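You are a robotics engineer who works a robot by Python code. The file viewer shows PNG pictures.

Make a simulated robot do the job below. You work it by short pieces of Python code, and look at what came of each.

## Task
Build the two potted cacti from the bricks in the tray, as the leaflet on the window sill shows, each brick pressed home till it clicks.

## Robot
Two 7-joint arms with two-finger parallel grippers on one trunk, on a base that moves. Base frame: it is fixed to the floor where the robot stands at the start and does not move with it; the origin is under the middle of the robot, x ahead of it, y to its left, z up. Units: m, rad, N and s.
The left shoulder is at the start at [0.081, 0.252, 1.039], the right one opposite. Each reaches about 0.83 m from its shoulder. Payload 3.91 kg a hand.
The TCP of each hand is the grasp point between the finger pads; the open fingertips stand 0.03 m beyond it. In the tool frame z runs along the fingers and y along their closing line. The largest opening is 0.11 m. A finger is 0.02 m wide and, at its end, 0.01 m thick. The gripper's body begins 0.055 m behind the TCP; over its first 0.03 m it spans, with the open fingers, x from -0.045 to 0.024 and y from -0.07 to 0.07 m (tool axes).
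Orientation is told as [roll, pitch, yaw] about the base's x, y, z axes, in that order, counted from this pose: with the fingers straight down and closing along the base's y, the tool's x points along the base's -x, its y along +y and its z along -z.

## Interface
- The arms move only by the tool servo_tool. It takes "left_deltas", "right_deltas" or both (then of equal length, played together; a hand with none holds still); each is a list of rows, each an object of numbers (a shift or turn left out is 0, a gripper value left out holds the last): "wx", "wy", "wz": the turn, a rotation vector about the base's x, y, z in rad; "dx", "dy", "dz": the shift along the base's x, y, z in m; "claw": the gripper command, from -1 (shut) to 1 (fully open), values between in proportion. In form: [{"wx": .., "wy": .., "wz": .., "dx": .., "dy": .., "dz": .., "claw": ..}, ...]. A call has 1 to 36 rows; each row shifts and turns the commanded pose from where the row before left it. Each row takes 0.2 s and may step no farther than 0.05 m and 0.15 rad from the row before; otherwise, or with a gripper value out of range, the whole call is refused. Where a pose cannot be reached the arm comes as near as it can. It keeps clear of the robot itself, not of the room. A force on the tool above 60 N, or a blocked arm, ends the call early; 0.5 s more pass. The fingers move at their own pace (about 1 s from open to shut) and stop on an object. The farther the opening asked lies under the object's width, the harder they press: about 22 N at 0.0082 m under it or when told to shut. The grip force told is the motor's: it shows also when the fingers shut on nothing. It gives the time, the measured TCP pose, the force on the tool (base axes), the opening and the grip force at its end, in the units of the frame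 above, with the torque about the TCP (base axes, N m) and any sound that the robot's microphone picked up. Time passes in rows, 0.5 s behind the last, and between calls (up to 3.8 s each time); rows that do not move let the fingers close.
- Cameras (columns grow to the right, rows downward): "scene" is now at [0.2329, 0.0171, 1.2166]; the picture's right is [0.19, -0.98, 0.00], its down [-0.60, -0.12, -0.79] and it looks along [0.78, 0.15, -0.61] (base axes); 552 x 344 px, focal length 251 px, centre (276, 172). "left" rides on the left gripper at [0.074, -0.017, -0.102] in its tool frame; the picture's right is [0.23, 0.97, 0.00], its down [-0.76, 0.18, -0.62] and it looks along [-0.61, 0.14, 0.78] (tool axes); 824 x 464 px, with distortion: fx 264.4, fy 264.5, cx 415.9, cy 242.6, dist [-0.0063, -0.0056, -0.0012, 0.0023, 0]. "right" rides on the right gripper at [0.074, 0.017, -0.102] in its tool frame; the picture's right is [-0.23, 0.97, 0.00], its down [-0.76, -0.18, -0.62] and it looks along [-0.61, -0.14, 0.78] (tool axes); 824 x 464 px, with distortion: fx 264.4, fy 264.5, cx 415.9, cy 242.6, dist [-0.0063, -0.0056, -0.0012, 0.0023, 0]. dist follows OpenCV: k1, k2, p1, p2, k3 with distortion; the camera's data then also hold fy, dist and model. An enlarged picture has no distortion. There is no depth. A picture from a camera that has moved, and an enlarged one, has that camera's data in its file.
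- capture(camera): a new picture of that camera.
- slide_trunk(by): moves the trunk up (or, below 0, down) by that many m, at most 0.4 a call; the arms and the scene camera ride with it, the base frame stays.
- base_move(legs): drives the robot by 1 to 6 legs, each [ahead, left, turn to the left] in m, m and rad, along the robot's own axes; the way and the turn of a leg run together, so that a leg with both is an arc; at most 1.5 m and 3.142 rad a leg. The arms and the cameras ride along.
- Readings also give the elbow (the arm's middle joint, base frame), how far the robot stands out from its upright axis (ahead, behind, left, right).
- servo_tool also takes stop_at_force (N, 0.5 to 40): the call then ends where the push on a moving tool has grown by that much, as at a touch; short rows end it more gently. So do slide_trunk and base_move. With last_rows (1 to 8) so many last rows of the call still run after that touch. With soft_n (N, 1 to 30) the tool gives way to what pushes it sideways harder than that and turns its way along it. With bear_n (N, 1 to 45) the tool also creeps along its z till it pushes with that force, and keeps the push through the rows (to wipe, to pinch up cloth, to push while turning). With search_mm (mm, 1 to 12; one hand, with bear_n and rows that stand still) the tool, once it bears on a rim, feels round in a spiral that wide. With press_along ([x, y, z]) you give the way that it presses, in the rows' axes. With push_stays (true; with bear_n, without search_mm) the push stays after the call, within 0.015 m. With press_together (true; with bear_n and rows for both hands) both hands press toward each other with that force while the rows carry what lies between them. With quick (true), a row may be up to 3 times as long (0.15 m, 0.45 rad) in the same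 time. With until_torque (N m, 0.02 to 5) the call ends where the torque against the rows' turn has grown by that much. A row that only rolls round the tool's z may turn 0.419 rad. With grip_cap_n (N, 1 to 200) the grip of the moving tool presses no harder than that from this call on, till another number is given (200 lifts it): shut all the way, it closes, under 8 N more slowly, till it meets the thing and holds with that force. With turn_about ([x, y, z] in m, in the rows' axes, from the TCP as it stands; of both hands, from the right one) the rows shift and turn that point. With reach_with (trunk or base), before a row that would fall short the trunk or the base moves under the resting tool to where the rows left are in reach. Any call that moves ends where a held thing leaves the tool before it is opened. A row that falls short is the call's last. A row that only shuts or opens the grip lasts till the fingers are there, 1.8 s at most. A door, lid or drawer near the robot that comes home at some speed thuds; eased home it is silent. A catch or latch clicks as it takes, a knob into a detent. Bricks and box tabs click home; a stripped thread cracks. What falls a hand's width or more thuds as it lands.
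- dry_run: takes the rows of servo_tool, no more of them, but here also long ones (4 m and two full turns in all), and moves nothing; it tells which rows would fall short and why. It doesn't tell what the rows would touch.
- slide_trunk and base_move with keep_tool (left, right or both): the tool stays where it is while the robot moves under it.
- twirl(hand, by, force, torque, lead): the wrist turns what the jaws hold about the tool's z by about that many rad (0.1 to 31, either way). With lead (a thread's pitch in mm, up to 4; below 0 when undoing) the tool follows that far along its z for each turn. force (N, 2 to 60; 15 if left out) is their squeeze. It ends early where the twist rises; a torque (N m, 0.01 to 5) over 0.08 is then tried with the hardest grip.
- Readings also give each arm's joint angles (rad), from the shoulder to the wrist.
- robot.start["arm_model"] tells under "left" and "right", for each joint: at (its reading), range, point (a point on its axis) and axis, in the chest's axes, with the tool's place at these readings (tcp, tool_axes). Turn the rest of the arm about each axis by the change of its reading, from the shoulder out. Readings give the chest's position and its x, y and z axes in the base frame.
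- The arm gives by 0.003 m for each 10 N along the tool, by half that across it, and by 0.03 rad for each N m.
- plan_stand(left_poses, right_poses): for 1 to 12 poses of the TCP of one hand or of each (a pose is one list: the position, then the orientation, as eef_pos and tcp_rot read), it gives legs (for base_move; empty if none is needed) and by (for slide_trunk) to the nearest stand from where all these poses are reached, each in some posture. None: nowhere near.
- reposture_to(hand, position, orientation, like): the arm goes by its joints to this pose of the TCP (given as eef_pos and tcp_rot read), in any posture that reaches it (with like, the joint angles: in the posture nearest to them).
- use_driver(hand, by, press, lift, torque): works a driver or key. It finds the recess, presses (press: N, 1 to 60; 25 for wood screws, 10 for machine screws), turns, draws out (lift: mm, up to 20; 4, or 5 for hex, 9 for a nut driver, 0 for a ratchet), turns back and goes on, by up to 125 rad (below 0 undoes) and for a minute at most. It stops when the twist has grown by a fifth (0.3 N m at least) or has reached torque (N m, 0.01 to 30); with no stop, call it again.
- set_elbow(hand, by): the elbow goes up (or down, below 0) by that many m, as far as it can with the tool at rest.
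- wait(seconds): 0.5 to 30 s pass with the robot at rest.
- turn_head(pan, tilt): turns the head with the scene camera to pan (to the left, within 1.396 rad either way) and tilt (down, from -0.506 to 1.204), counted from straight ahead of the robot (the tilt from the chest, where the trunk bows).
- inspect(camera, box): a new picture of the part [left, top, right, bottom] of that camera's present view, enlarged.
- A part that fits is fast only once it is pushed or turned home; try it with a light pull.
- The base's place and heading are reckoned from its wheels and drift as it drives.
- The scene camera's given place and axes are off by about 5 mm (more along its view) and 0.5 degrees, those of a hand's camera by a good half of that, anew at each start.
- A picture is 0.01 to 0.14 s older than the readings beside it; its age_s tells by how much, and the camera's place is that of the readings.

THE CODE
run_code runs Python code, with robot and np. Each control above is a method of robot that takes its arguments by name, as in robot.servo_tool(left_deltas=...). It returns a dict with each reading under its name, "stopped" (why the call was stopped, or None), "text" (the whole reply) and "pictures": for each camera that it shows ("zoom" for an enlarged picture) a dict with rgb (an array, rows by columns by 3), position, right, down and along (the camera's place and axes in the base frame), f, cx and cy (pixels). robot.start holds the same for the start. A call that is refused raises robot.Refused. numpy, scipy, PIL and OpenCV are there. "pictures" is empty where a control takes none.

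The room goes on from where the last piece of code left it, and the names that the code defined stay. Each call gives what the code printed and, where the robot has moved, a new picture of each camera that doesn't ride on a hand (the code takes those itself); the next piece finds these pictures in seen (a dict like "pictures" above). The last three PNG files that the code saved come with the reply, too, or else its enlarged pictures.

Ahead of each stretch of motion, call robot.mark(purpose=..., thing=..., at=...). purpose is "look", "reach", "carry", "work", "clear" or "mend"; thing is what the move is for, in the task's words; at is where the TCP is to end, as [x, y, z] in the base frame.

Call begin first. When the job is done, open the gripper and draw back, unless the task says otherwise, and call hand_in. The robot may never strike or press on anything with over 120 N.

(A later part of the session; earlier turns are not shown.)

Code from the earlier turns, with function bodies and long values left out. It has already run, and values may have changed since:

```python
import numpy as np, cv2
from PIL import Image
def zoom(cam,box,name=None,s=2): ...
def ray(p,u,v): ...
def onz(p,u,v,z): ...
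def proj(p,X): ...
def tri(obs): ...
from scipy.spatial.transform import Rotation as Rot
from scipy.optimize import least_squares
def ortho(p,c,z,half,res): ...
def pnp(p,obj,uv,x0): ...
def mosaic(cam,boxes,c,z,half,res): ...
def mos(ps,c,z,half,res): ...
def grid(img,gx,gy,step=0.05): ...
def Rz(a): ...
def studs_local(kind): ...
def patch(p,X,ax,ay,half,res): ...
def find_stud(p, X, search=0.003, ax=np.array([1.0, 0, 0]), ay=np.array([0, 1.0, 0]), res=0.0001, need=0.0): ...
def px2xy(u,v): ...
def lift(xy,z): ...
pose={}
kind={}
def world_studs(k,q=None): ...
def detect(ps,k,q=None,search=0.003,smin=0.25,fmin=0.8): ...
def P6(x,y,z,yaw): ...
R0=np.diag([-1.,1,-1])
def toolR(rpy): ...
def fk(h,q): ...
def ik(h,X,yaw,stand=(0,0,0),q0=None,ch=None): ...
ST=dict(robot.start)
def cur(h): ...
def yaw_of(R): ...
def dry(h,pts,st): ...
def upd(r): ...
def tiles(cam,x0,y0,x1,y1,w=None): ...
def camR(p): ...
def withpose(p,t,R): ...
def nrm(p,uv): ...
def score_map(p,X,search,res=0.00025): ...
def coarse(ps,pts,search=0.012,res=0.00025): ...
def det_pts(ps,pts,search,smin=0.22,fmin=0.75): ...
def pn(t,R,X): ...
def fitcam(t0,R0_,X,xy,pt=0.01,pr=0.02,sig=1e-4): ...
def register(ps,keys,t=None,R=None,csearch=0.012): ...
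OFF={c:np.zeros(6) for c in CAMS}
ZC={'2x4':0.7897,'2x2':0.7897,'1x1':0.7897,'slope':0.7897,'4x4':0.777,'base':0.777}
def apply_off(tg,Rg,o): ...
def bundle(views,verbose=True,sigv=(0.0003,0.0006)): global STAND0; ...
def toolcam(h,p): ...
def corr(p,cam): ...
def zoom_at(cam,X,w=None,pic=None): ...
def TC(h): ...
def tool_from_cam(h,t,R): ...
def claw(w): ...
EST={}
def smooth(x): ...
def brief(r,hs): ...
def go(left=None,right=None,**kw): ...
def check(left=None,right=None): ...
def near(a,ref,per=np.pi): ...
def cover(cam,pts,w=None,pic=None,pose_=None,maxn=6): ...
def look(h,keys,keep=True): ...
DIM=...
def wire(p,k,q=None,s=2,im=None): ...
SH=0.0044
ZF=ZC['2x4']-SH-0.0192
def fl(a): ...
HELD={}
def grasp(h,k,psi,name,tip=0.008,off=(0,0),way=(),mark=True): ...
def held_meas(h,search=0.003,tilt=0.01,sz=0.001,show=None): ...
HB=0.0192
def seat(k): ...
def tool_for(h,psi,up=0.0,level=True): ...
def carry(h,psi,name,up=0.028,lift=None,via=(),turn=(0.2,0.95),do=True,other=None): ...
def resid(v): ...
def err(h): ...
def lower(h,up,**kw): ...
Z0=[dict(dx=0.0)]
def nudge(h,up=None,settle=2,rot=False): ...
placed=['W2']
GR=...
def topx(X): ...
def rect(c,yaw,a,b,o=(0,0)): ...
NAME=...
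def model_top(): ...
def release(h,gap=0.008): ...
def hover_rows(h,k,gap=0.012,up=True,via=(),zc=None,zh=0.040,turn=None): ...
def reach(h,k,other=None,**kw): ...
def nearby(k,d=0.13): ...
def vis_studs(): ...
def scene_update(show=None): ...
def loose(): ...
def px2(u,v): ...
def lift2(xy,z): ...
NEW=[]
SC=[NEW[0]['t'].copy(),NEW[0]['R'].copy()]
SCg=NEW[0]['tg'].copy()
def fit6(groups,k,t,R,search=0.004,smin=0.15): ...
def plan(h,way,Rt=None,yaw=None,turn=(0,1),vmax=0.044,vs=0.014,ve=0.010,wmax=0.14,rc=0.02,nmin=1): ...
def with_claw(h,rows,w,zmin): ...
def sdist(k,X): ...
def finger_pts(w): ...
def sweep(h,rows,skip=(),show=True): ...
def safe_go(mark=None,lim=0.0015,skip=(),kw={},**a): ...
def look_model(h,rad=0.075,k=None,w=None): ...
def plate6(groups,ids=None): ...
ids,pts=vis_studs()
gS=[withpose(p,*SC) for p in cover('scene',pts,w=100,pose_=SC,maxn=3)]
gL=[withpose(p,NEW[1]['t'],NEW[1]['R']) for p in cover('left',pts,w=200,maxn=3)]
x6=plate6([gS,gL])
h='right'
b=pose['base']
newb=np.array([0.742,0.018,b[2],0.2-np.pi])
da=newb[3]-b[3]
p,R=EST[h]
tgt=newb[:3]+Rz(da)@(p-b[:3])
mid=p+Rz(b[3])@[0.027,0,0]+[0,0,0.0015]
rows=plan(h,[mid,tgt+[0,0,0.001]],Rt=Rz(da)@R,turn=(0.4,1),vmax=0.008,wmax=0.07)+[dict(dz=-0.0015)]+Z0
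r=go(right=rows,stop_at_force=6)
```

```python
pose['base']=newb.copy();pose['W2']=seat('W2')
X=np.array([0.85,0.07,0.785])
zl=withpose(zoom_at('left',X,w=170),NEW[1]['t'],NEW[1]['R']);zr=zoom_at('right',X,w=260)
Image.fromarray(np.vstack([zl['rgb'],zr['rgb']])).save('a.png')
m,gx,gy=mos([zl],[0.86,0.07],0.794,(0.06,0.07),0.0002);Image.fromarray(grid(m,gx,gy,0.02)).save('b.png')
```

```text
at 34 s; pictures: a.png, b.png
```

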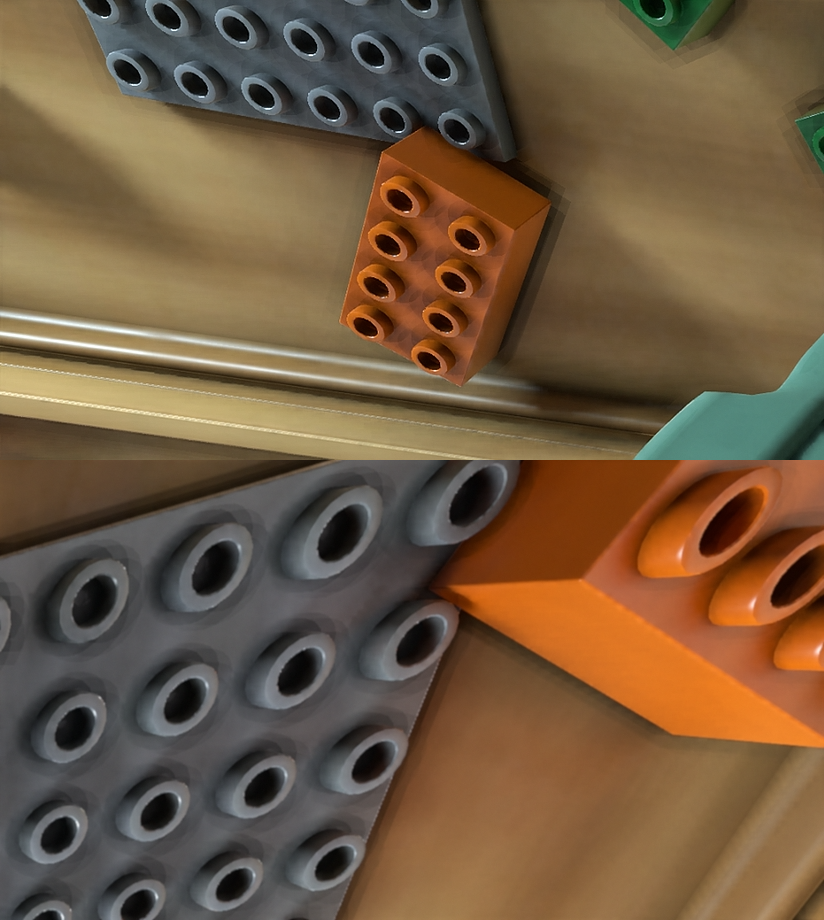

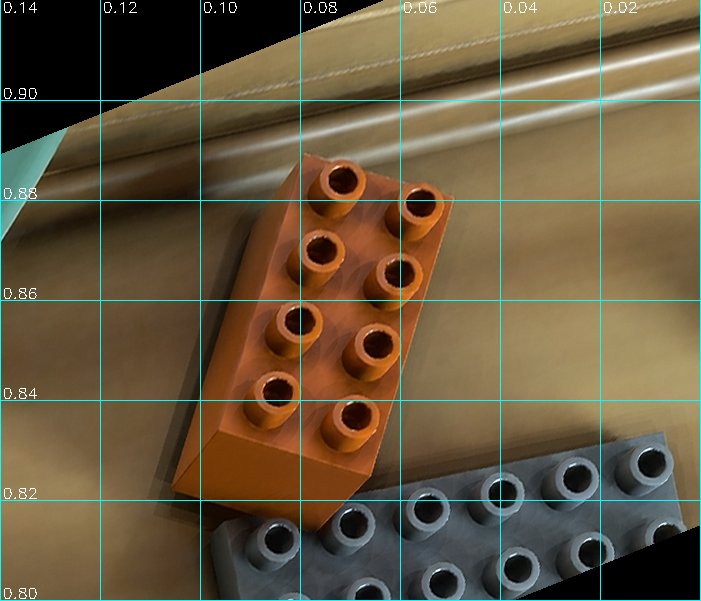

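```python
d=Rz(pose['base'][3])@[0.013,0,0]
r=go(right=[dict(dz=0.001),dict(dx=float(d[0]),dy=float(d[1]))]+Z0*2)
pose['base'][:3]+=d;pose['W2']=seat('W2')
zl=withpose(zoom_at('left',X,w=170),NEW[1]['t'],NEW[1]['R']);zr=zoom_at('right',X,w=260)
Image.fromarray(np.vstack([zl['rgb'],zr['rgb']])).save('a.png')
m,gx,gy=mos([zl],[0.86,0.07],0.790,(0.06,0.07),0.0002);Image.fromarray(grid(m,gx,gy,0.02)).save('b.png')
```

```text
t=35.0 | stopped=None | right pos [0.6839, -0.0103, 0.8117] rot [-0.006, 0.0, -1.368] F [-0.1, -0.5, -1.1] T [-0.01, 0.0, 0.0] w 0.0626 g 22.1 | right joints allow a turn about the tool's z of: [3.316, -2.618]
at 35 s; pictures: scene, a.png, b.png
```

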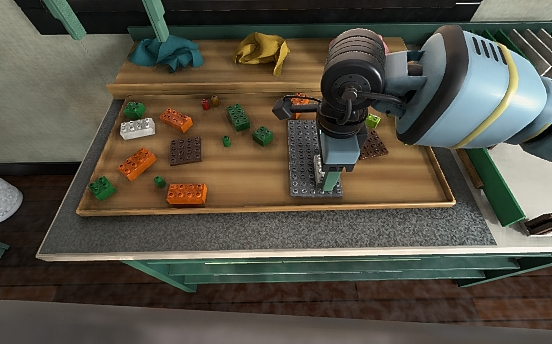

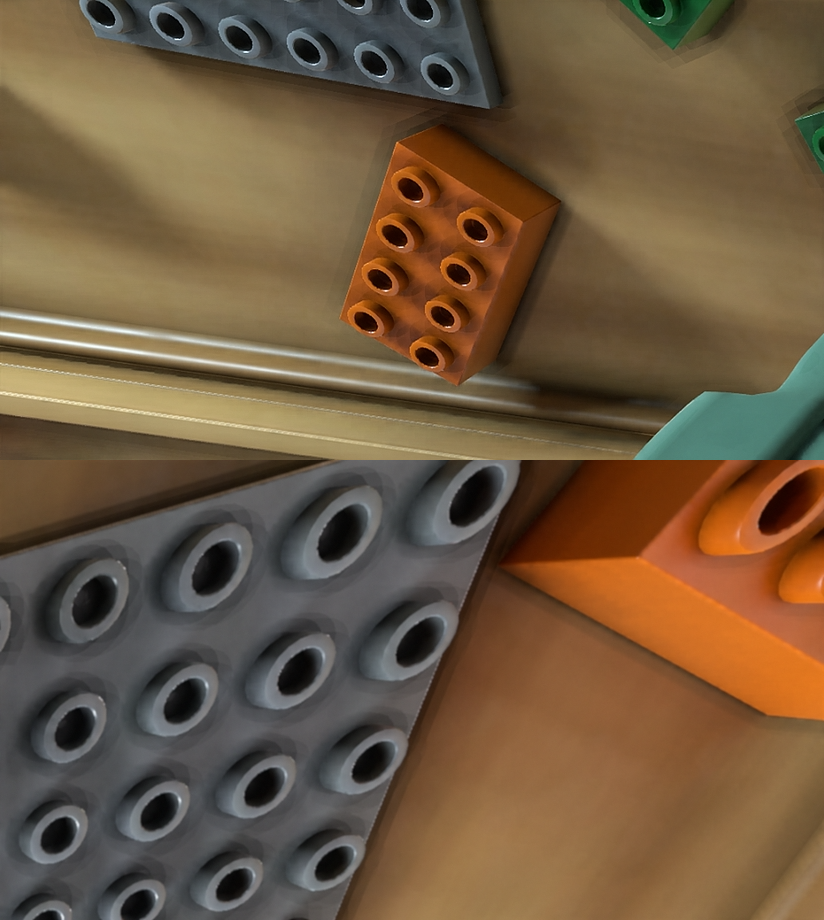

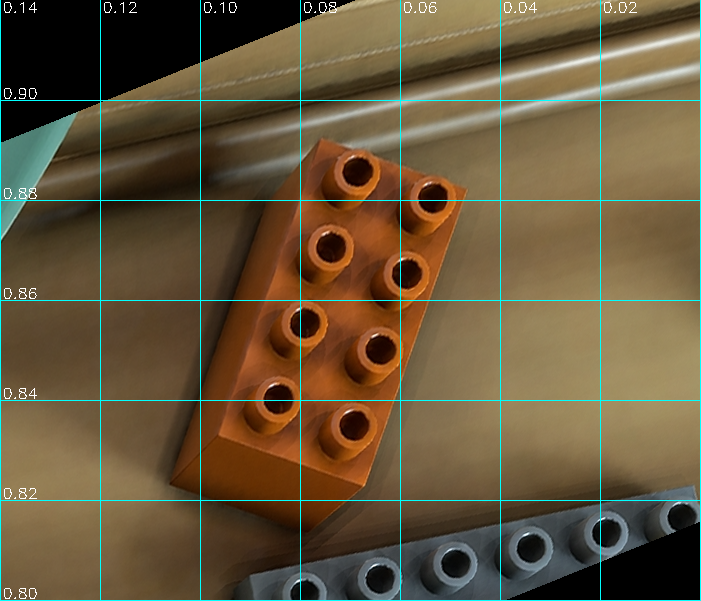

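```python
pose['O4']=np.array([0.8605,0.069,ZC['2x4'],-0.335])
t,R,n,e=fit6([[zl]],'O4',pose['O4'][:3],Rz(-0.335),0.002);print(t,Rot.from_matrix(R).as_euler('xyz'),n,e)
D=det_pts([zl],world_studs('O4'),0.002)
r_=least_squares(lambda q:(np.array([d[2][:2] for d in D])-world_studs('O4',np.r_[q[:2],0,q[2]])[[d[0] for d in D],:2]).ravel()*1e3,pose['O4'][[0,1,3]]);pose['O4'][[0,1,3]]=r_.x;print(pose['O4'],np.abs(r_.fun).max())
GR['O4']=(pose['O4'][3],0.032)
for h in('right','left'):
    print(h,dry(h,[((0.70,0.0 if h=='right' else 0.25,0.87),-1.0 if h=='right' else 0),((*pose['O4'][:2],0.845),GR['O4'][0]),((*pose['O4'][:2],0.804),GR['O4'][0])],(0,0,0)))
print(dry('left',[((0.837,0.2615,0.85),0.2),((0.837,0.2615,0.804),0.2),((0.837,0.2615,0.87),0.2),((0.78,0.03,0.98),0.2),((0.78,0.03,0.93),0.2)],(0,0,0)))
print(dry('right',[((0.70,-0.05,0.87),-1.0),((0.894,-0.149,0.85),0.34),((0.894,-0.149,0.804),0.34)],(0,0,0)))
```

```text
[0.85974146 0.06943785 0.79086365] [ 0.00231052 -0.00064376 -0.33342008] 8 0.008
[ 0.86027695  0.06891554  0.79003528 -0.33392579] 0.09338465250796624
right every row is in reach
left left hand would fall short: row 2, 3 (row 2: joint 7 at its end (1 is at the shoulder); short by 0.005 m and 0.0 rad; the last pose is in reach with the trunk moved by -0.05 m; with reach_with the robot looks for a place from which the rows are in reach)
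left hand would fall short: row 5 (row 5: the arm would meet the other arm; short by 0.01 m and 0.0 rad; the last pose is in reach with the trunk moved by -0.05 m; with reach_with the robot looks for a place from which the rows are in reach)
every row is in reach
at 35 s; pictures: scene
```

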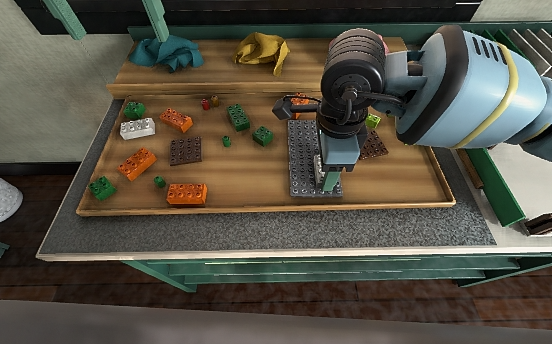

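```python
def hover_rows(h,k,gap=0.012,via=(),zh=0.038,up=True,ztop=None):
    psi,w=GR[k];p0=EST[h][0];tgt=np.r_[pose[k][:2],ZF+0.03+zh]
    zcl=(model_top() if ztop is None else ztop)+0.03+0.006
    way=([np.r_[p0[:2],max(zcl+0.022,p0[2]+0.03)]] if up else [])+list(via)+[tgt]
    L=np.linalg.norm(np.diff(np.array([p0]+way),axis=0),axis=1);f0=(L[0]/L.sum()*0.8) if up else 0
    return with_claw(h,plan(h,way,yaw=psi,turn=(f0,1)),w+gap,zcl if up else 0)+Z0
def reach(h,k,other=None,**kw):
    a={h:hover_rows(h,k,**kw)}
    if other: a['left' if h=='right' else 'right']=other
    return safe_go(mark=('reach',NAME[k],np.r_[pose[k][:2],ZF+0.038]),**a)
def look_pick(h,k,others=True):
    # camera pose from the piece itself and its loose neighbours; then the piece's own pose from this view
    keys=[k]+([j for j in nearby(k,0.12) if j!=k] if others else []);ids=[(j,i) for j in keys for i in range(len(world_studs(j)))];pts=np.vstack([world_studs(j) for j in keys])
    pic=robot.capture(camera=h)['pictures'][h];t,R=apply_off(pic['position'],camR(pic),OFF[h])
    ps=cover(h,world_studs(k),w=200,pic=pic,maxn=2)+cover(h,pts,w=280,pic=pic,maxn=2)
    t=t-coarse([withpose(p,t,R) for p in ps],pts,0.006)
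    for search,sig in((0.003,5e-4),(0.002,3e-4)):
        D=det_pts([withpose(p,t,R) for p in ps],pts,search,smin=0.15,fmin=0.7)
        t,R,e=fitcam(t,R,pts[[a[0] for a in D]],np.array([a[1] for a in D]),sig=sig,pt=0.002,pr=0.003)
    ps=[withpose(x,t,R) for x in ps];D2=det_pts(ps,world_studs(k),0.003,smin=0.15,fmin=0.7);q0=pose[k].copy()
    f=lambda q:np.r_[(np.array([d[2][:2] for d in D2])-world_studs(k,np.r_[q[:2],0,q[2]])[[d[0] for d in D2],:2]).ravel()*1e4,(q[2]-q0[3])/0.1]
    r=least_squares(f,q0[[0,1,3]],loss='cauchy',f_scale=3,x_scale=1e-3);pose[k][[0,1,3]]=r.x
    p,Rt=tool_from_cam(h,t,R)
    print('n',len(D),len(D2),'med',np.round(np.median(e)*1e3,2),'piece moved',np.round((pose[k]-q0)*1e3,1),'res',np.round(np.abs(r.fun).max()*0.1,2),'tool minus expected',np.round((p-EST[h][0])*1e3,2),'minus reading',np.round((p-cur(h)[0])*1e3,2))
    EST[h]=(p,Rt)
    if kind[k]!='1x1': GR[k]=(GR[k][0]+pose[k][3]-q0[3],GR[k][1])
    return ps
for k in GR:
    if k in placed or kind[k]=='1x1': continue
    GR[k]=(near(pose[k][3],GR[k][0],np.pi/2),GR[k][1])
print({k:round(v[0],2) for k,v in GR.items()})
release('right')
reach('right','O4')
ps=look_pick('right','O4');Image.fromarray(robot.capture(camera='right')['pictures']['right']['rgb']).save('a.png')
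```

```text
{'O4': np.float64(-0.33), 'O2': np.float64(1.16), 'W1': np.float64(0.47), 'O1': np.float64(0.21), 'O3': np.float64(-0.33), 'B2': np.float64(0.45), 'B1': np.float64(0.39), 'S1': np.float64(-0.37), 'S2': np.float64(-1.29), 'Gc': np.float64(1.06), 'Li': np.float64(0.34), 'G8': np.float64(0.64), 'Ga': np.float64(0.99), 'Gb': np.float64(1.62), 'Ry': 0.2, 'Rr': 0.2, 'Rg1': 0.2, 'Rg2': 0.2}
t=35.8 | stopped=None | right pos [0.6839, -0.0103, 0.8116] rot [-0.004, -0.001, -1.377] F [0.3, -0.3, 0.5] T [0.01, 0.0, 0.01] w 0.0706 g 0.1 | right joints allow a turn about the tool's z of: [3.316, -2.618]
right 11 rows; clearance mm [('W2', np.float64(1.6), 0), ('base', np.float64(8.9), 0), ('O4', np.float64(15.3), 9), ('Gc', np.float64(61.3), 5)]
t=38.4 | stopped=None | right pos [0.8598, 0.0672, 0.8353] rot [-0.002, 0.004, -0.339] F [0.9, 0.1, -0.4] T [0.0, 0.0, 0.03] w 0.0438 g 0.1 | right joints allow a turn about the tool's z of: [4.887, -1.047]
n 8 8 med 0.04 piece moved [ 0.  -0.   0.   1.9] res 0.03 tool minus expected [-0.06 -3.53 -0.22] minus reading [ 0.41 -1.82 -0.97]
at 38 s; pictures: scene, a.png
```

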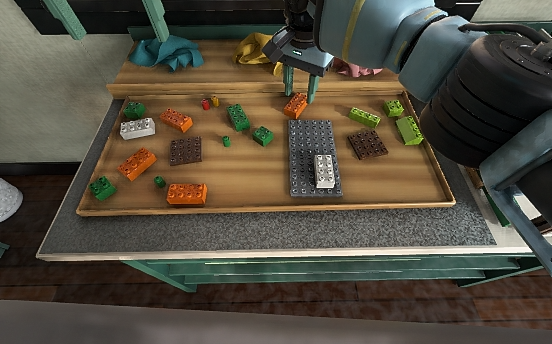

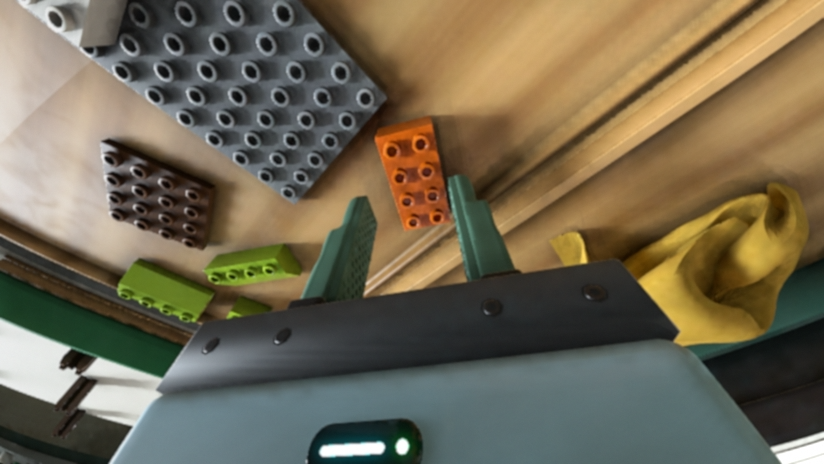

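```python
print(ST['right_elbow'],ST['right_joint angles'])
def scene_update(show=None):
    pic=robot.capture(camera='scene')['pictures']['scene'];sh=pic['position']-SCg
    t,R=SC[0]+(sh if np.linalg.norm(sh)>0.003 else 0),SC[1]
    ids,pts=vis_studs();ps=[withpose(p,t,R) for p in cover('scene',pts,w=110,pic=pic,pose_=(t,R),maxn=3)]
    b0=pose['base'].copy();Lc=(pts-b0[:3])@Rz(b0[3]);b=b0.copy();b[:3]+=coarse(ps,pts[::3],0.007)
    for s in(0.003,0.0015):
        D=det_pts(ps,Lc@Rz(b[3]).T+b[:3],s);ii=[d[0] for d in D];xy=np.array([d[1] for d in D])
        if len(D)<12: print('plate hidden',len(D));return
        f=lambda q:((pn(t,R,Lc[ii]@Rz(q[2]).T+[q[0],q[1],b0[2]])-xy)*0.5/1e-4).ravel()
        r=least_squares(f,b[[0,1,3]],loss='cauchy',f_scale=3,x_scale=1e-3);b[[0,1,3]]=r.x
    e=np.linalg.norm(r.fun.reshape(-1,2),axis=1)*0.1
    print('plate moved mm/mrad',np.round((b-b0)*1e3,2),'n',len(D),'med',np.round(np.median(e),3),'cam shift',np.round(sh*1e3,1),{k:float(np.round(np.median([x for x,i in zip(e,ii) if ids[i][0]==k]),2)) for k in placed if any(ids[i][0]==k for i in ii)})
    pose['base']=b
    for k in placed: pose[k]=seat(k)
    if show: zoom('scene',[265,85,375,205],show,2)
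scene_update()
def grasp(h,k,tip=0.008,off=(0,0),lim=0.0015):
    psi=GR[k][0];tgt=np.r_[pose[k][:2],ZF+0.03+tip]+Rz(psi)@R0@np.array([off[0],off[1],0]);p0=EST[h][0]
    way=[np.r_[tgt[:2],p0[2]-0.008],tgt] if np.linalg.norm(tgt[:2]-p0[:2])>0.0015 else [tgt]
    rows=plan(h,way,yaw=psi,turn=(0,0.5),rc=0.004)+Z0+[dict(claw=-1.0)]
    r=safe_go(mark=('reach',NAME[k],tgt),lim=lim,**{h:rows})
    p,R=EST[h];HELD[h]=dict(k=k,t=R.T@(pose[k][:3]-p)*[1,0,1],R=R.T@Rz(pose[k][3]));return r
def carry(h,psi,up=0.014,lift=None,via=(),other=None,top=None,lim=0.003,side=(0,0)):
    H=HELD[h];k=H['k'];p,Rt=tool_for(h,psi,up);p0,Rs=EST[h];p=p+Rz(pose['base'][3])@[side[0],side[1],0]
    drop=H['t'][2]+SH+DIM[kind[k]][2]   # TCP to the piece's underside
    z1=ZC['2x4']+0.008+drop+0.02 if lift is None else lift
    z2=max(p[2]+0.012,(model_top() if top is None else top)+0.008+drop+0.008)
    way=[np.r_[p0[:2],z1]]+list(via)+[np.r_[p[:2],z2],p]
    L=np.linalg.norm(np.diff(np.array([p0]+way),axis=0),axis=1)
    rows=plan(h,way,Rt=Rt,turn=(L[0]*0.75/L.sum(),1-L[-1]/L.sum()))+Z0;a={h:rows}
    if other: a['left' if h=='right' else 'right']=other
    return safe_go(mark=('carry',NAME[k],tool_for(h,psi)[0]),lim=lim,**a)
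grasp('right','O4')
held_meas('right')
TH=near(pose['base'][3],0)
carry('right',TH)
ps=look_model('right');held_meas('right');err('right')
Image.fromarray(robot.capture(camera='right')['pictures']['right']['rgb']).save('a.png')
```

```text
[0.6289, -0.1394, 1.0213] [2.105, -0.105, -1.459, 0.567, -1.695, 1.592, -1.979]
plate moved mm/mrad [-0.01 -0.7   0.   -6.76] n 70 med 0.072 cam shift [0.2 0.2 0. ] {'W2': 0.07}
right 4 rows; clearance mm [('O4', np.float64(5.4), 0), ('base', np.float64(18.4), 1), ('S1', np.float64(83.4), 1), ('Gc', np.float64(91.2), 0)]
t=39.9 | stopped=None | right pos [0.8594, 0.0722, 0.8058] rot [0.001, -0.001, -0.333] F [-0.3, -0.6, 0.3] T [-0.02, -0.01, 0.01] w 0.0305 g 21.9 | right joints allow a turn about the tool's z of: [5.061, -0.873]
held O4 n 8 err 0.14 t mm [-1.93 -0.25 15.37] rpy [ 0.0023 -0.0013 -0.0148] change [-1.9 -0.2  0.9 -2.3 -1.4 14.8]
right 9 rows; clearance mm [('base', np.float64(8.9), 0), ('W2', np.float64(32.0), 7), ('B2', np.float64(41.0), 7), ('Gc', np.float64(62.3), 3)]
t=42.0 | stopped=None | right pos [0.7761, 0.0117, 0.8253] rot [-0.002, 0.004, 0.206] F [0.1, 0.9, 0.4] T [-0.02, -0.01, -0.03] w 0.0305 g 21.6 | right joints allow a turn about the tool's z of: [5.236, -0.873]
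n 31 {'base': (29, 0.1), 'W2': (2, 0.09)} tool [0.776  0.0105 0.8257] minus expected mm [-1.51  2.35 -0.11] [ 2.2  2.5 -3.4] minus reading [-0.12 -1.24  0.37]
held O4 n 8 err 0.15 t mm [-1.87 -0.21 15.27] rpy [ 0.0054 -0.0064 -0.0121] change [ 0.1  0.  -0.1 -3.  -5.1 -2.8]
brick vs seat (u,v,z) mm [ 1.12 -2.66 13.97] tilt [ 0.0057 -0.003 ] yaw err -0.0007
at 42 s; pictures: scene, a.png
```

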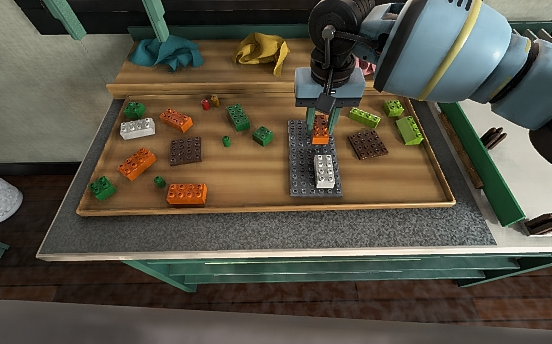

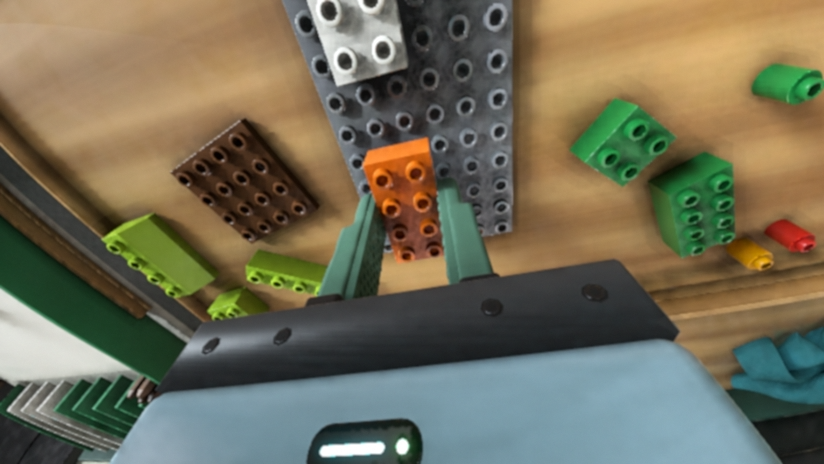

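```python
r=upd(robot.wait(seconds=0.5));brief(r,['right'])
ps=look_model('right');err('right')
```

```text
t=42.5 | stopped=None | right pos [0.7762, 0.0116, 0.8253] rot [-0.002, 0.004, 0.204] F [0.3, 0.5, -0.4] T [-0.02, 0.04, -0.03] w 0.0305 g 21.8
n 31 {'base': (29, 0.09), 'W2': (2, 0.09)} tool [0.7757 0.0105 0.8258] minus expected mm [-0.27  0.07  0.1 ] [-0.7 -0.4 -0.7] minus reading [-0.49 -1.07  0.47]
brick vs seat (u,v,z) mm [ 1.38 -2.77 14.08] tilt [ 0.005  -0.0033] yaw err -0.0014
at 42 s; pictures: scene, 365_zoom.png, 366_zoom.png, 367_zoom.png
```

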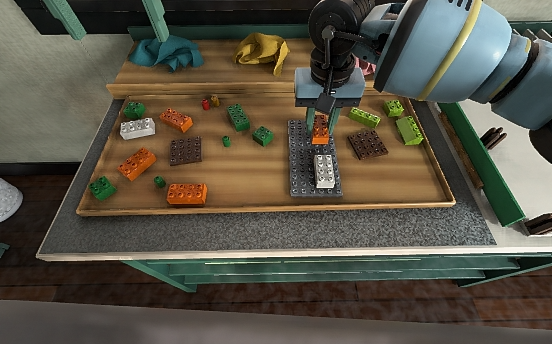

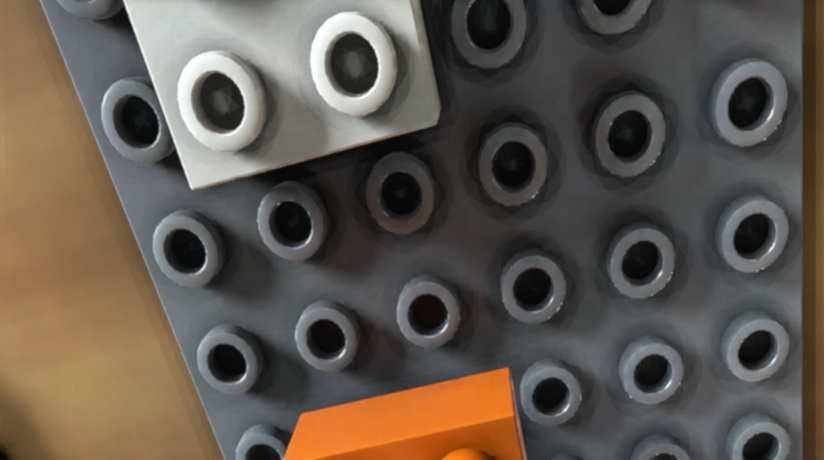

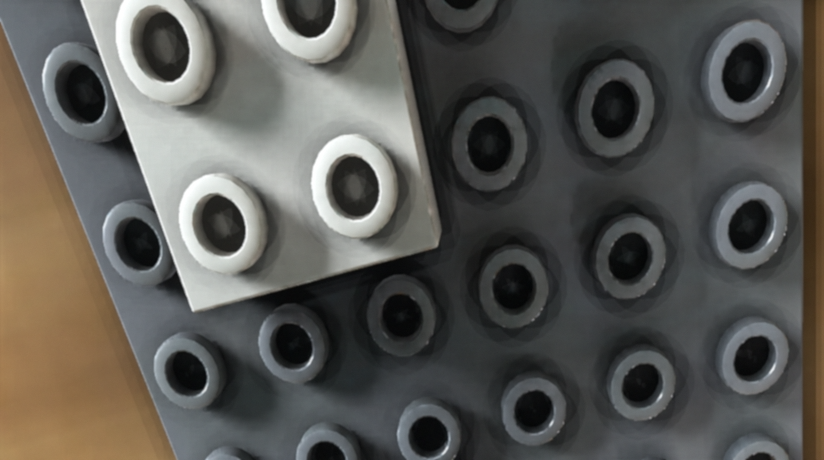

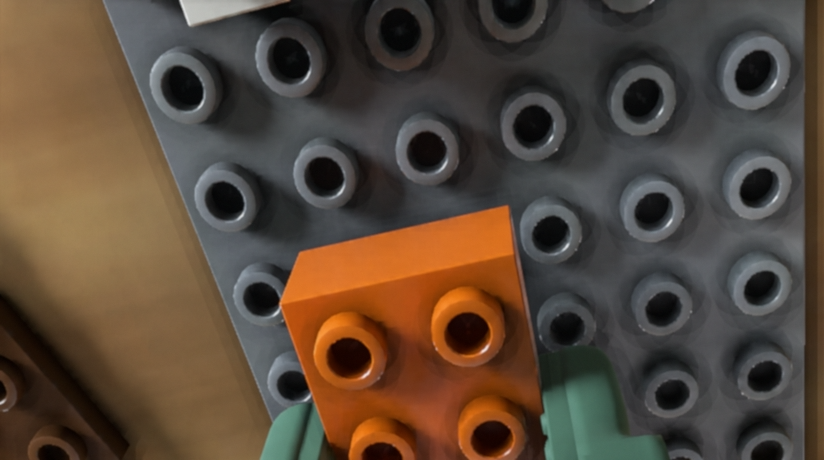

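```python
def lower(h,up=SH+0.0015,gain=1.0,side=(0,0),lim=-1):
    p,Rt=tool_for(h,yaw_of(EST[h][1]),up);p0=EST[h][0];p=p+Rz(pose['base'][3])@[side[0],side[1],0]
    way=[np.r_[p[:2],p0[2]*0.5+p[2]*0.5],p] if p0[2]-p[2]>0.004 else [p]
    return go(**{h:plan(h,way,Rt=Rt,turn=(0,0.6),vmax=0.005,rc=0.002)+Z0})
lower('right')
ps=look_model('right');err('right')
Image.fromarray(ps[0]['rgb']).save('a.png')
```

```text
t=43.1 | stopped=None | right pos [0.7788, 0.0101, 0.8176] rot [-0.009, 0.004, 0.212] F [0.2, -1.2, 0.2] T [0.0, 0.01, 0.04] w 0.0305 g 22.4 | right joints allow a turn about the tool's z of: [5.236, -0.873]
n 32 {'base': (30, 0.12), 'W2': (2, 0.09)} tool [0.7775 0.0094 0.8185] minus expected mm [-0.1   1.21  0.92] [-4.7 -5.8  7.5] minus reading [-1.28 -0.73  0.91]
brick vs seat (u,v,z) mm [-0.21 -1.13  6.83] tilt [-0.0057 -0.0048] yaw err 0.0075
at 43 s; pictures: scene, a.png
```

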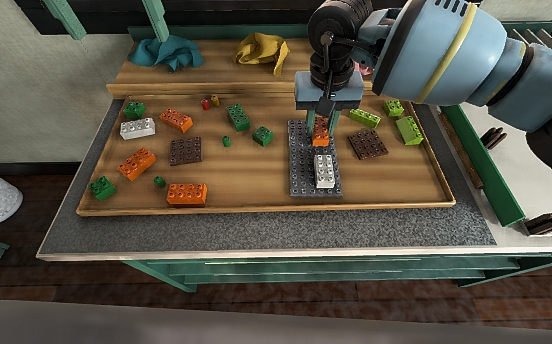

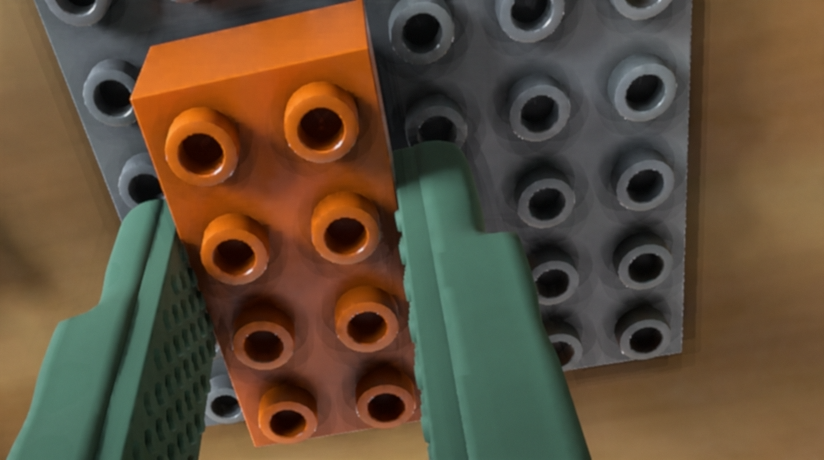

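```python
def touch(h,f=5,gain=1.0,bias=(0,0)):
    k=HELD[h]['k'];e,dy=err(h);d=-Rz(pose['base'][3])@np.array([e[0]-bias[0],e[1]-bias[1],0])*gain
    n=int(np.ceil((e[2]+0.002)/0.002))
    rows=[dict(dx=float(d[0]),dy=float(d[1]),dz=-0.0003,wz=float(-dy*0.5))]+[dict(dz=-0.002)]*n
    robot.mark(purpose='work',thing=NAME[k],at=fl(tool_for(h,yaw_of(EST[h][1]))[0]))
    return go(**{h:rows},stop_at_force=f)
def brief(r,hs):
    out=['t=%.1f'%r['clock'],'stopped=%s'%(r['stopped'] and r['stopped'][:110])]
    for h in hs: out.append('%s pos %s rot %s F %s T %s w %s g %s'%(h,r[h+'_eef_pos'],r[h+'_tcp_rot'],r[h+'_contact_force'],r[h+'_ft_torque'],r[h+'_width'],r[h+'_grasp_force']))
    known=('clock','left_','right_','trunk travel','robot x','stands out','chest ','head pan','right joints allow','left joints allow','stopped')
    out+=[l for l in r['text'].split('\n') if not l.startswith(known)]
    print(' | '.join(out))
touch('right')
ps=look_model('right');held_meas('right');err('right')
Image.fromarray(ps[0]['rgb']).save('a.png')
```

```text
brick vs seat (u,v,z) mm [-0.21 -1.13  6.83] tilt [-0.0057 -0.0048] yaw err 0.0075
t=44.6 | stopped=stopped in row 5 (right hand): the force on the tool changed by as much as was asked; the commanded pose now l | right pos [0.7797, 0.0096, 0.8149] rot [-0.012, 0.002, 0.203] F [0.0, -0.5, 0.4] T [0.05, -0.07, 0.01] w 0.0305 g 21.9
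n 28 {'base': (26, 0.09), 'W2': (2, 0.11)} tool [0.7775 0.0085 0.8149] minus expected mm [-2.18 -1.12  0.03] [ 1.9 -0.3  6.4] minus reading [-2.18 -1.12  0.03]
held O4 n 8 err 0.17 t mm [-1.87 -0.22 15.27] rpy [ 0.0071 -0.0067 -0.0114] change [ 0.  -0.   0.  -1.7 -0.4 -0.7]
brick vs seat (u,v,z) mm [-0.04 -0.27  3.25] tilt [-0.0032 -0.0055] yaw err 0.0048
at 45 s; pictures: scene, a.png
```

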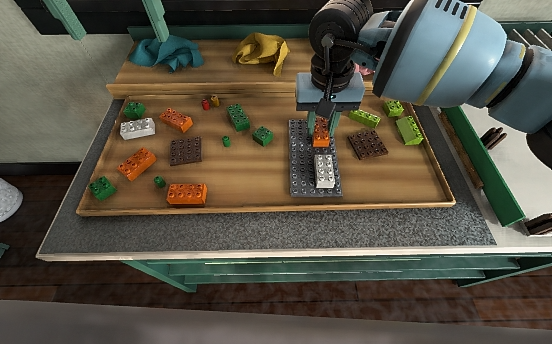

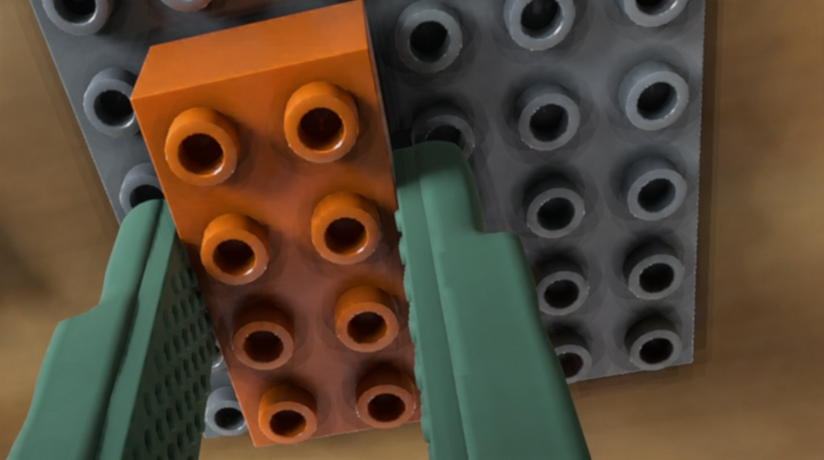

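```python
r=go(right=Z0*5,bear_n=25)
ps=look_model('right');held_meas('right',sz=0.003);err('right')
```

```text
t=45.7 | stopped=None | right pos [0.779, 0.0077, 0.8103] rot [-0.008, -0.002, 0.202] F [-1.2, -3.6, 23.5] T [-0.09, 0.07, -0.05] w 0.0305 g 21.5 | heard: click
n 27 {'base': (25, 0.09), 'W2': (2, 0.1)} tool [0.7774 0.0084 0.8117] minus expected mm [-1.58  0.74  1.38] [-1.5 -1.   6.3] minus reading [-1.58  0.74  1.38]
held O4 n 8 err 0.16 t mm [-1.89 -0.26 15.22] rpy [ 0.0088 -0.0048 -0.0097] change [-0.  -0.  -0.1 -1.7  1.9 -1.6]
brick vs seat (u,v,z) mm [-0.01 -0.21  0.06] tilt [-0.0008 -0.0075] yaw err 0.0053
at 46 s; pictures: scene, 391_zoom.png, 393_zoom.png, 394_zoom.png
```

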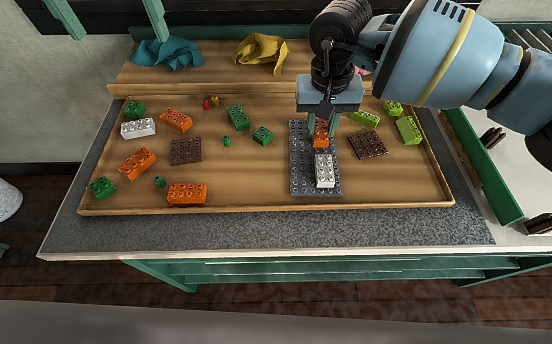

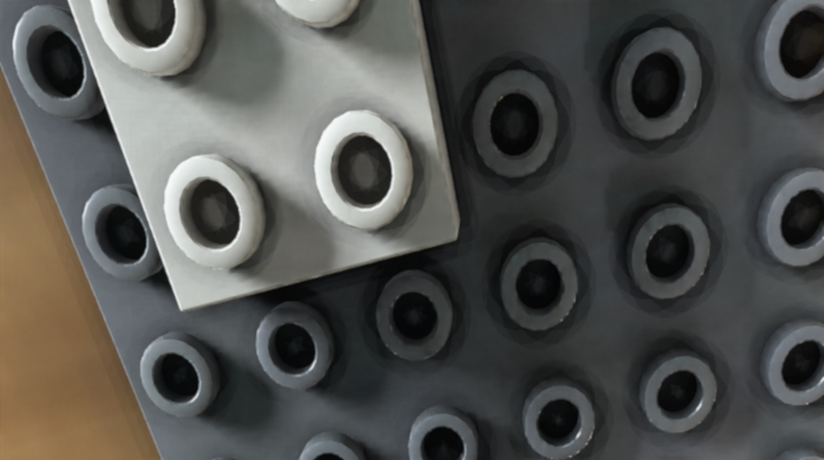

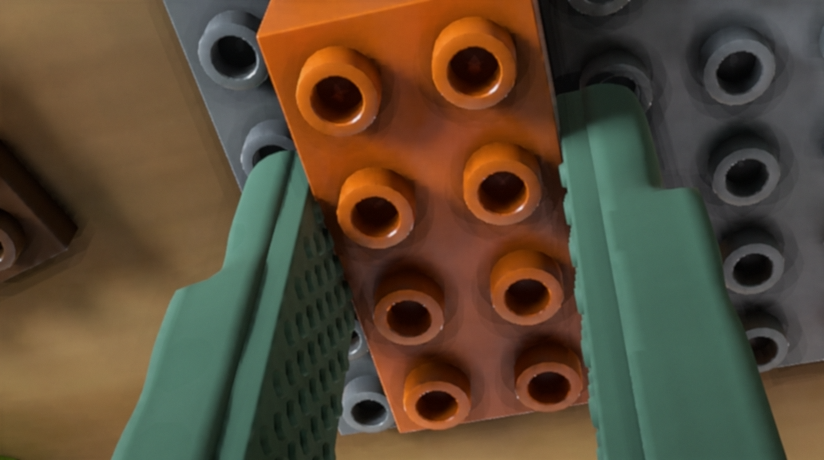

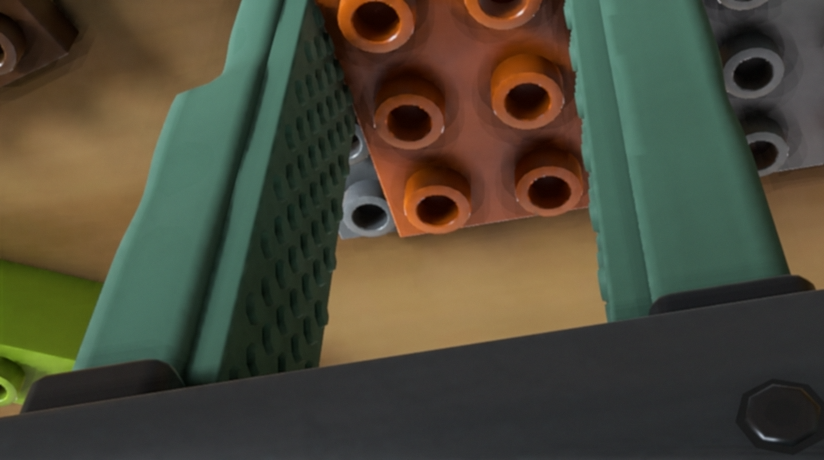

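```python
def release(h,gap=0.008):
    k=HELD[h]['k'];F=ST[h+'_contact_force'][2];d=max(0,F-0.5)/2700;p,R=EST[h]
    robot.mark(purpose='clear',thing=NAME[k],at=fl(p))
    rows=([dict(dz=d*0.55),dict(dz=d*0.45)]+Z0 if d>0.0005 else [])+[dict(claw=claw(ST[h+'_width']+0.001+gap))]
    r=upd(robot.servo_tool(**{h+'_deltas':rows}));brief(r,[h]);HELD.pop(h)
    EST[h]=(0.5*(p+cur(h)[0]),R)
    if k not in placed: placed.append(k)
    pose[k]=seat(k);return r
def park_rows(h,X,yaw,w=None):
    p0=EST[h][0];zcl=model_top()+0.036;way=[np.r_[p0[:2],max(zcl+0.022,p0[2]+0.03)],X]
    L=np.linalg.norm(np.diff(np.array([p0]+way),axis=0),axis=1)
    rows=plan(h,way,yaw=yaw,turn=(L[0]/L.sum()*0.8,1))
    return with_claw(h,rows,w,zcl) if w else rows
release('right')
reach('left','O2',up=False,other=park_rows('right',[0.765,-0.215,0.89],0.45,0.076))
scene_update()
ps=look_pick('left','O2');Image.fromarray(robot.capture(camera='left')['pictures']['left']['rgb']).save('a.png')
```

```text
t=46.8 | stopped=None | right pos [0.7785, 0.0078, 0.8103] rot [-0.004, 0.004, 0.205] F [-1.3, 1.8, 4.0] T [0.15, 0.04, 0.0] w 0.0397 g 0.7
left 11 rows; clearance mm [('O2', np.float64(15.7), 9), ('Ga', np.float64(16.8), 9), ('B1', np.float64(33.8), 9), ('W1', np.float64(45.2), 9)]
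right 9 rows; clearance mm [('O4', np.float64(3.6), 0), ('base', np.float64(7.9), 0), ('B2', np.float64(32.8), 0), ('W2', np.float64(50.0), 3)]
t=49.4 | stopped=None | left pos [0.6353, 0.3566, 0.8333] rot [0.001, 0.0, 1.166] F [-0.8, -0.2, -0.5] T [0.01, 0.05, 0.01] w 0.076 g 0.1 | right pos [0.7666, -0.2158, 0.8855] rot [0.0, 0.004, 0.45] F [0.2, -0.3, 0.6] T [0.01, 0.0, 0.04] w 0.0755 g 0.1
plate moved mm/mrad [ -1.1    1.03   0.   -19.93] n 68 med 0.301 cam shift [-0.6  0.2  2.7] {'W2': 0.2, 'O4': 0.36}
n 22 8 med 0.04 piece moved [-0.  -0.   0.  -0.2] res 0.04 tool minus expected [2.26 0.43 0.06] minus reading [ 1.98 -1.37  1.31]
at 49 s; pictures: scene, a.png
```

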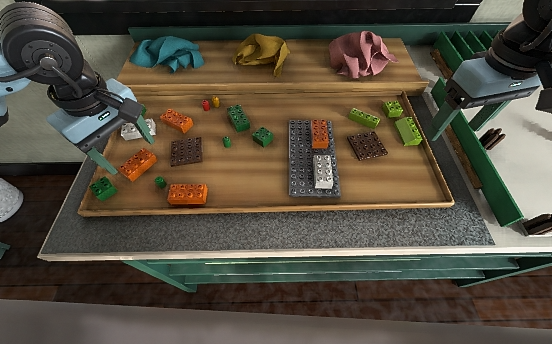

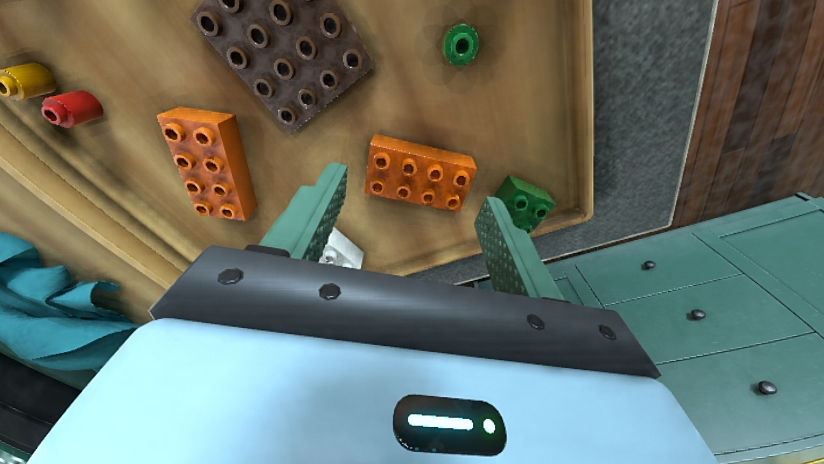

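```python
def scene_update(show=None):
    global SCg
    pic=robot.capture(camera='scene')['pictures']['scene'];t,R=apply_off(pic['position'],camR(pic),OFF['scene'])
    ids,pts=vis_studs();lo=loose();lp=np.vstack([world_studs(k) for k in lo]) if lo else np.zeros((0,3))
    ps=cover('scene',pts,w=110,pic=pic,maxn=3)
    if len(lp)>12:
        pl_=cover('scene',lp,w=130,pic=pic,maxn=4)
        for search,sig in((0.004,5e-4),(0.0015,2e-4)):
            D=det_pts([withpose(p,t,R) for p in pl_],lp,search)
            if len(D)>8: t2,R2,e=fitcam(*apply_off(pic['position'],camR(pic),OFF['scene']),lp[[a[0] for a in D]],np.array([a[1] for a in D]),sig=sig,pt=0.001,pr=0.002);t,R=t2,R2
        print('scene on loose',len(D),'med',np.round(np.median(e)*1e3,2),'vs given',np.round((t-apply_off(pic['position'],camR(pic),OFF['scene'])[0])*1e3,1),end=' ; ')
    SC[0],SC[1]=t,R;ps=[withpose(p,t,R) for p in ps]
    b0=pose['base'].copy();Lc=(pts-b0[:3])@Rz(b0[3]);b=b0.copy();b[:3]+=coarse(ps,pts[::3],0.007)
    for s in(0.003,0.0015):
        D=det_pts(ps,Lc@Rz(b[3]).T+b[:3],s);ii=[d[0] for d in D];xy=np.array([d[1] for d in D])
        if len(D)<12: print('plate hidden',len(D));return
        f=lambda q:((pn(t,R,Lc[ii]@Rz(q[2]).T+[q[0],q[1],b0[2]])-xy)*0.5/1e-4).ravel()
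        r=least_squares(f,b[[0,1,3]],loss='cauchy',f_scale=3,x_scale=1e-3);b[[0,1,3]]=r.x
    e=np.linalg.norm(r.fun.reshape(-1,2),axis=1)*0.1
    print('plate moved mm/mrad',np.round((b-b0)*1e3,2),'n',len(D),'med',np.round(np.median(e),3),{k:float(np.round(np.median([x for x,i in zip(e,ii) if ids[i][0]==k]),2)) for k in placed if any(ids[i][0]==k for i in ii)})
    pose['base']=b
    for k in placed: pose[k]=seat(k)
    if show: zoom('scene',[265,85,375,205],show,2)
scene_update()
grasp('left','O2')
held_meas('left')
TH=near(pose['base'][3],0)
carry('left',TH+np.pi/2,up=HB+SH+0.004)
ps=look_model('left');held_meas('left');err('left')
Image.fromarray(robot.capture(camera='left')['pictures']['left']['rgb']).save('a.png')
```

```text
scene on loose 92 med 0.06 vs given [ 0.5  1.1 -0.3] ; plate moved mm/mrad [1.67 0.74 0.   0.72] n 68 med 0.063 {'W2': 0.05, 'O4': 0.09}
left 4 rows; clearance mm [('O2', np.float64(5.9), 0), ('Ga', np.float64(8.5), 0), ('B1', np.float64(19.9), 1), ('W1', np.float64(42.1), 0)]
t=51.1 | stopped=None | left pos [0.6326, 0.3554, 0.8044] rot [-0.002, 0.004, 1.166] F [0.3, -0.2, -0.8] T [0.01, 0.04, -0.01] w 0.0628 g 22.4
held O2 n 8 err 0.03 t mm [ 0.22  0.14 13.32] rpy [ 0.012   0.0026 -1.5709] change [  0.2   0.1  -1.2  -2.6 -12.    0.2]
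left 13 rows; clearance mm [('O4', np.float64(4.0), 11), ('Ga', np.float64(15.0), 0), ('base', np.float64(23.2), 11), ('Gc', np.float64(23.3), 8)]
t=53.9 | stopped=None | left pos [0.7723, 0.0425, 0.8348] rot [-0.005, 0.014, 1.742] F [-0.1, -0.8, -0.5] T [0.01, -0.02, -0.02] w 0.0628 g 22.5
n 31 {'base': (23, 0.18), 'O4': (8, 0.05)} tool [0.7726 0.0422 0.8356] minus expected mm [-1.72  1.22 -1.75] [-0.7  1.2 -3.1] minus reading [ 0.34 -0.34  0.77]
held O2 n 8 err 0.13 t mm [ 0.11  0.23 13.41] rpy [ 0.0167  0.0024 -1.5719] change [-0.1  0.1  0.1  0.2 -4.7  1. ]
brick vs seat (u,v,z) mm [ 1.59 -1.6  25.76] tilt [0.0042 0.0011] yaw err -0.0041
at 54 s; pictures: scene, a.png
```

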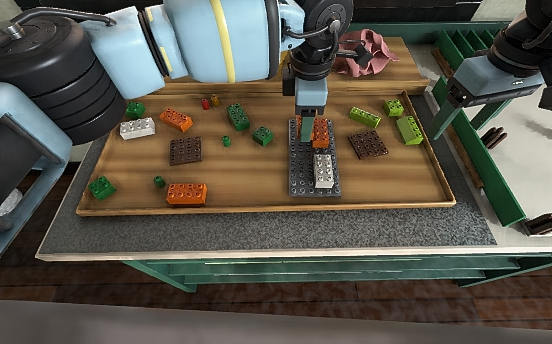

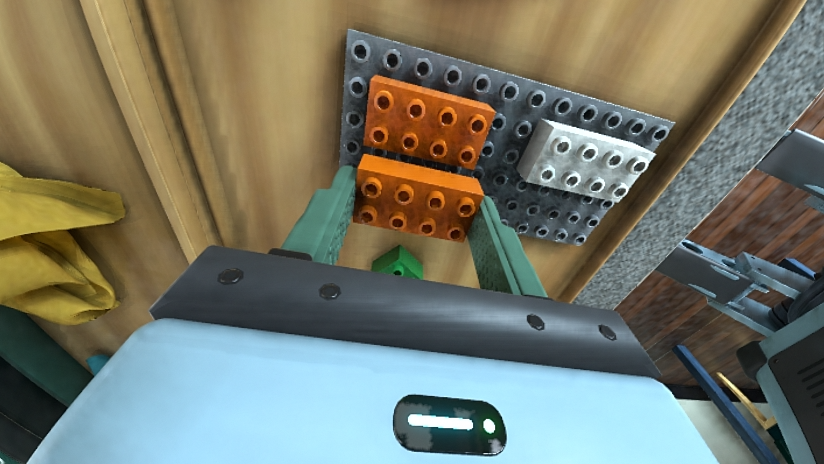

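```python
lower('left',side=(0,-0.001))
ps=look_model('left');e,dy=err('left')
Image.fromarray(ps[0]['rgb']).save('a.png')
```

```text
t=55.3 | stopped=None | left pos [0.7733, 0.041, 0.8243] rot [-0.002, 0.023, 1.751] F [-4.2, 2.8, 14.9] T [-0.17, 0.11, -0.02] w 0.0632 g 21.3
n 25 {'base': (17, 0.12), 'O4': (8, 0.06)} tool [0.7734 0.0411 0.825 ] minus expected mm [0.13 0.1  0.68] [-3.4  0.5  0.3] minus reading [0.13 0.1  0.68]
brick vs seat (u,v,z) mm [ 1.   -0.22 15.17] tilt [-0.0095  0.0014] yaw err 0.0053
at 55 s; pictures: scene, a.png
```

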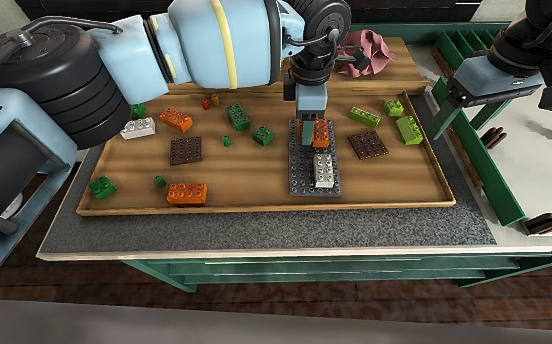

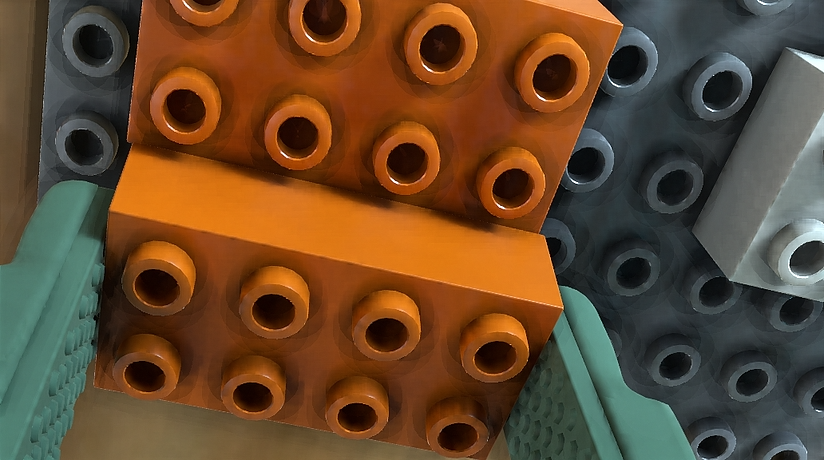

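```python
H=HELD['left'];a,A=TC('left');L=studs_local('2x4')
print(np.round(proj(withpose(ps[0],a,A),L@H['R'].T+H['t']),0).tolist())
uv=np.array([[156,287],[273,311],[386,334],[494,357],[145,375],[252,394],[355,415],[457,437]],float)
pp=withpose(ps[0],a,A);pr_=proj(pp,L@H['R'].T+H['t'])
order=sorted(range(8),key=lambda i:(L[i]@H['R'].T)[0]*-1000+(L[i]@H['R'].T)[1]*100)
f=lambda q:(proj(pp,L[order]@(Rot.from_rotvec(q[3:]).as_matrix()@H['R']).T+H['t']+q[:3])-uv).ravel()
r_=least_squares(f,np.zeros(6),x_scale=1e-3);print(np.round(r_.x*1e3,1),np.abs(r_.fun).max())
H['t']=H['t']+r_.x[:3];H['R']=Rot.from_rotvec(r_.x[3:]).as_matrix()@H['R']
held_meas('left',tilt=0.05,sz=0.003,show='a.png');err('left')
```

```text
[[498.0, 337.0], [462.0, 426.0], [390.0, 314.0], [361.0, 406.0], [278.0, 291.0], [256.0, 386.0], [162.0, 267.0], [147.0, 365.0]]
[ -2.   -0.2  -0.9  -6.4 135.8   1.5] 1.4603908821608798
held O2 n 8 err 0.06 t mm [-1.95  0.24 12.28] rpy [-9.8600e-02  1.5000e-03 -1.5762e+00] change [ -0.    0.2  -0.2   7.  -20.4   2.2]
brick vs seat (u,v,z) mm [ 1.02 -2.32 16.25] tilt [-0.1249  0.0005] yaw err 0.001
at 55 s; pictures: a.png
```

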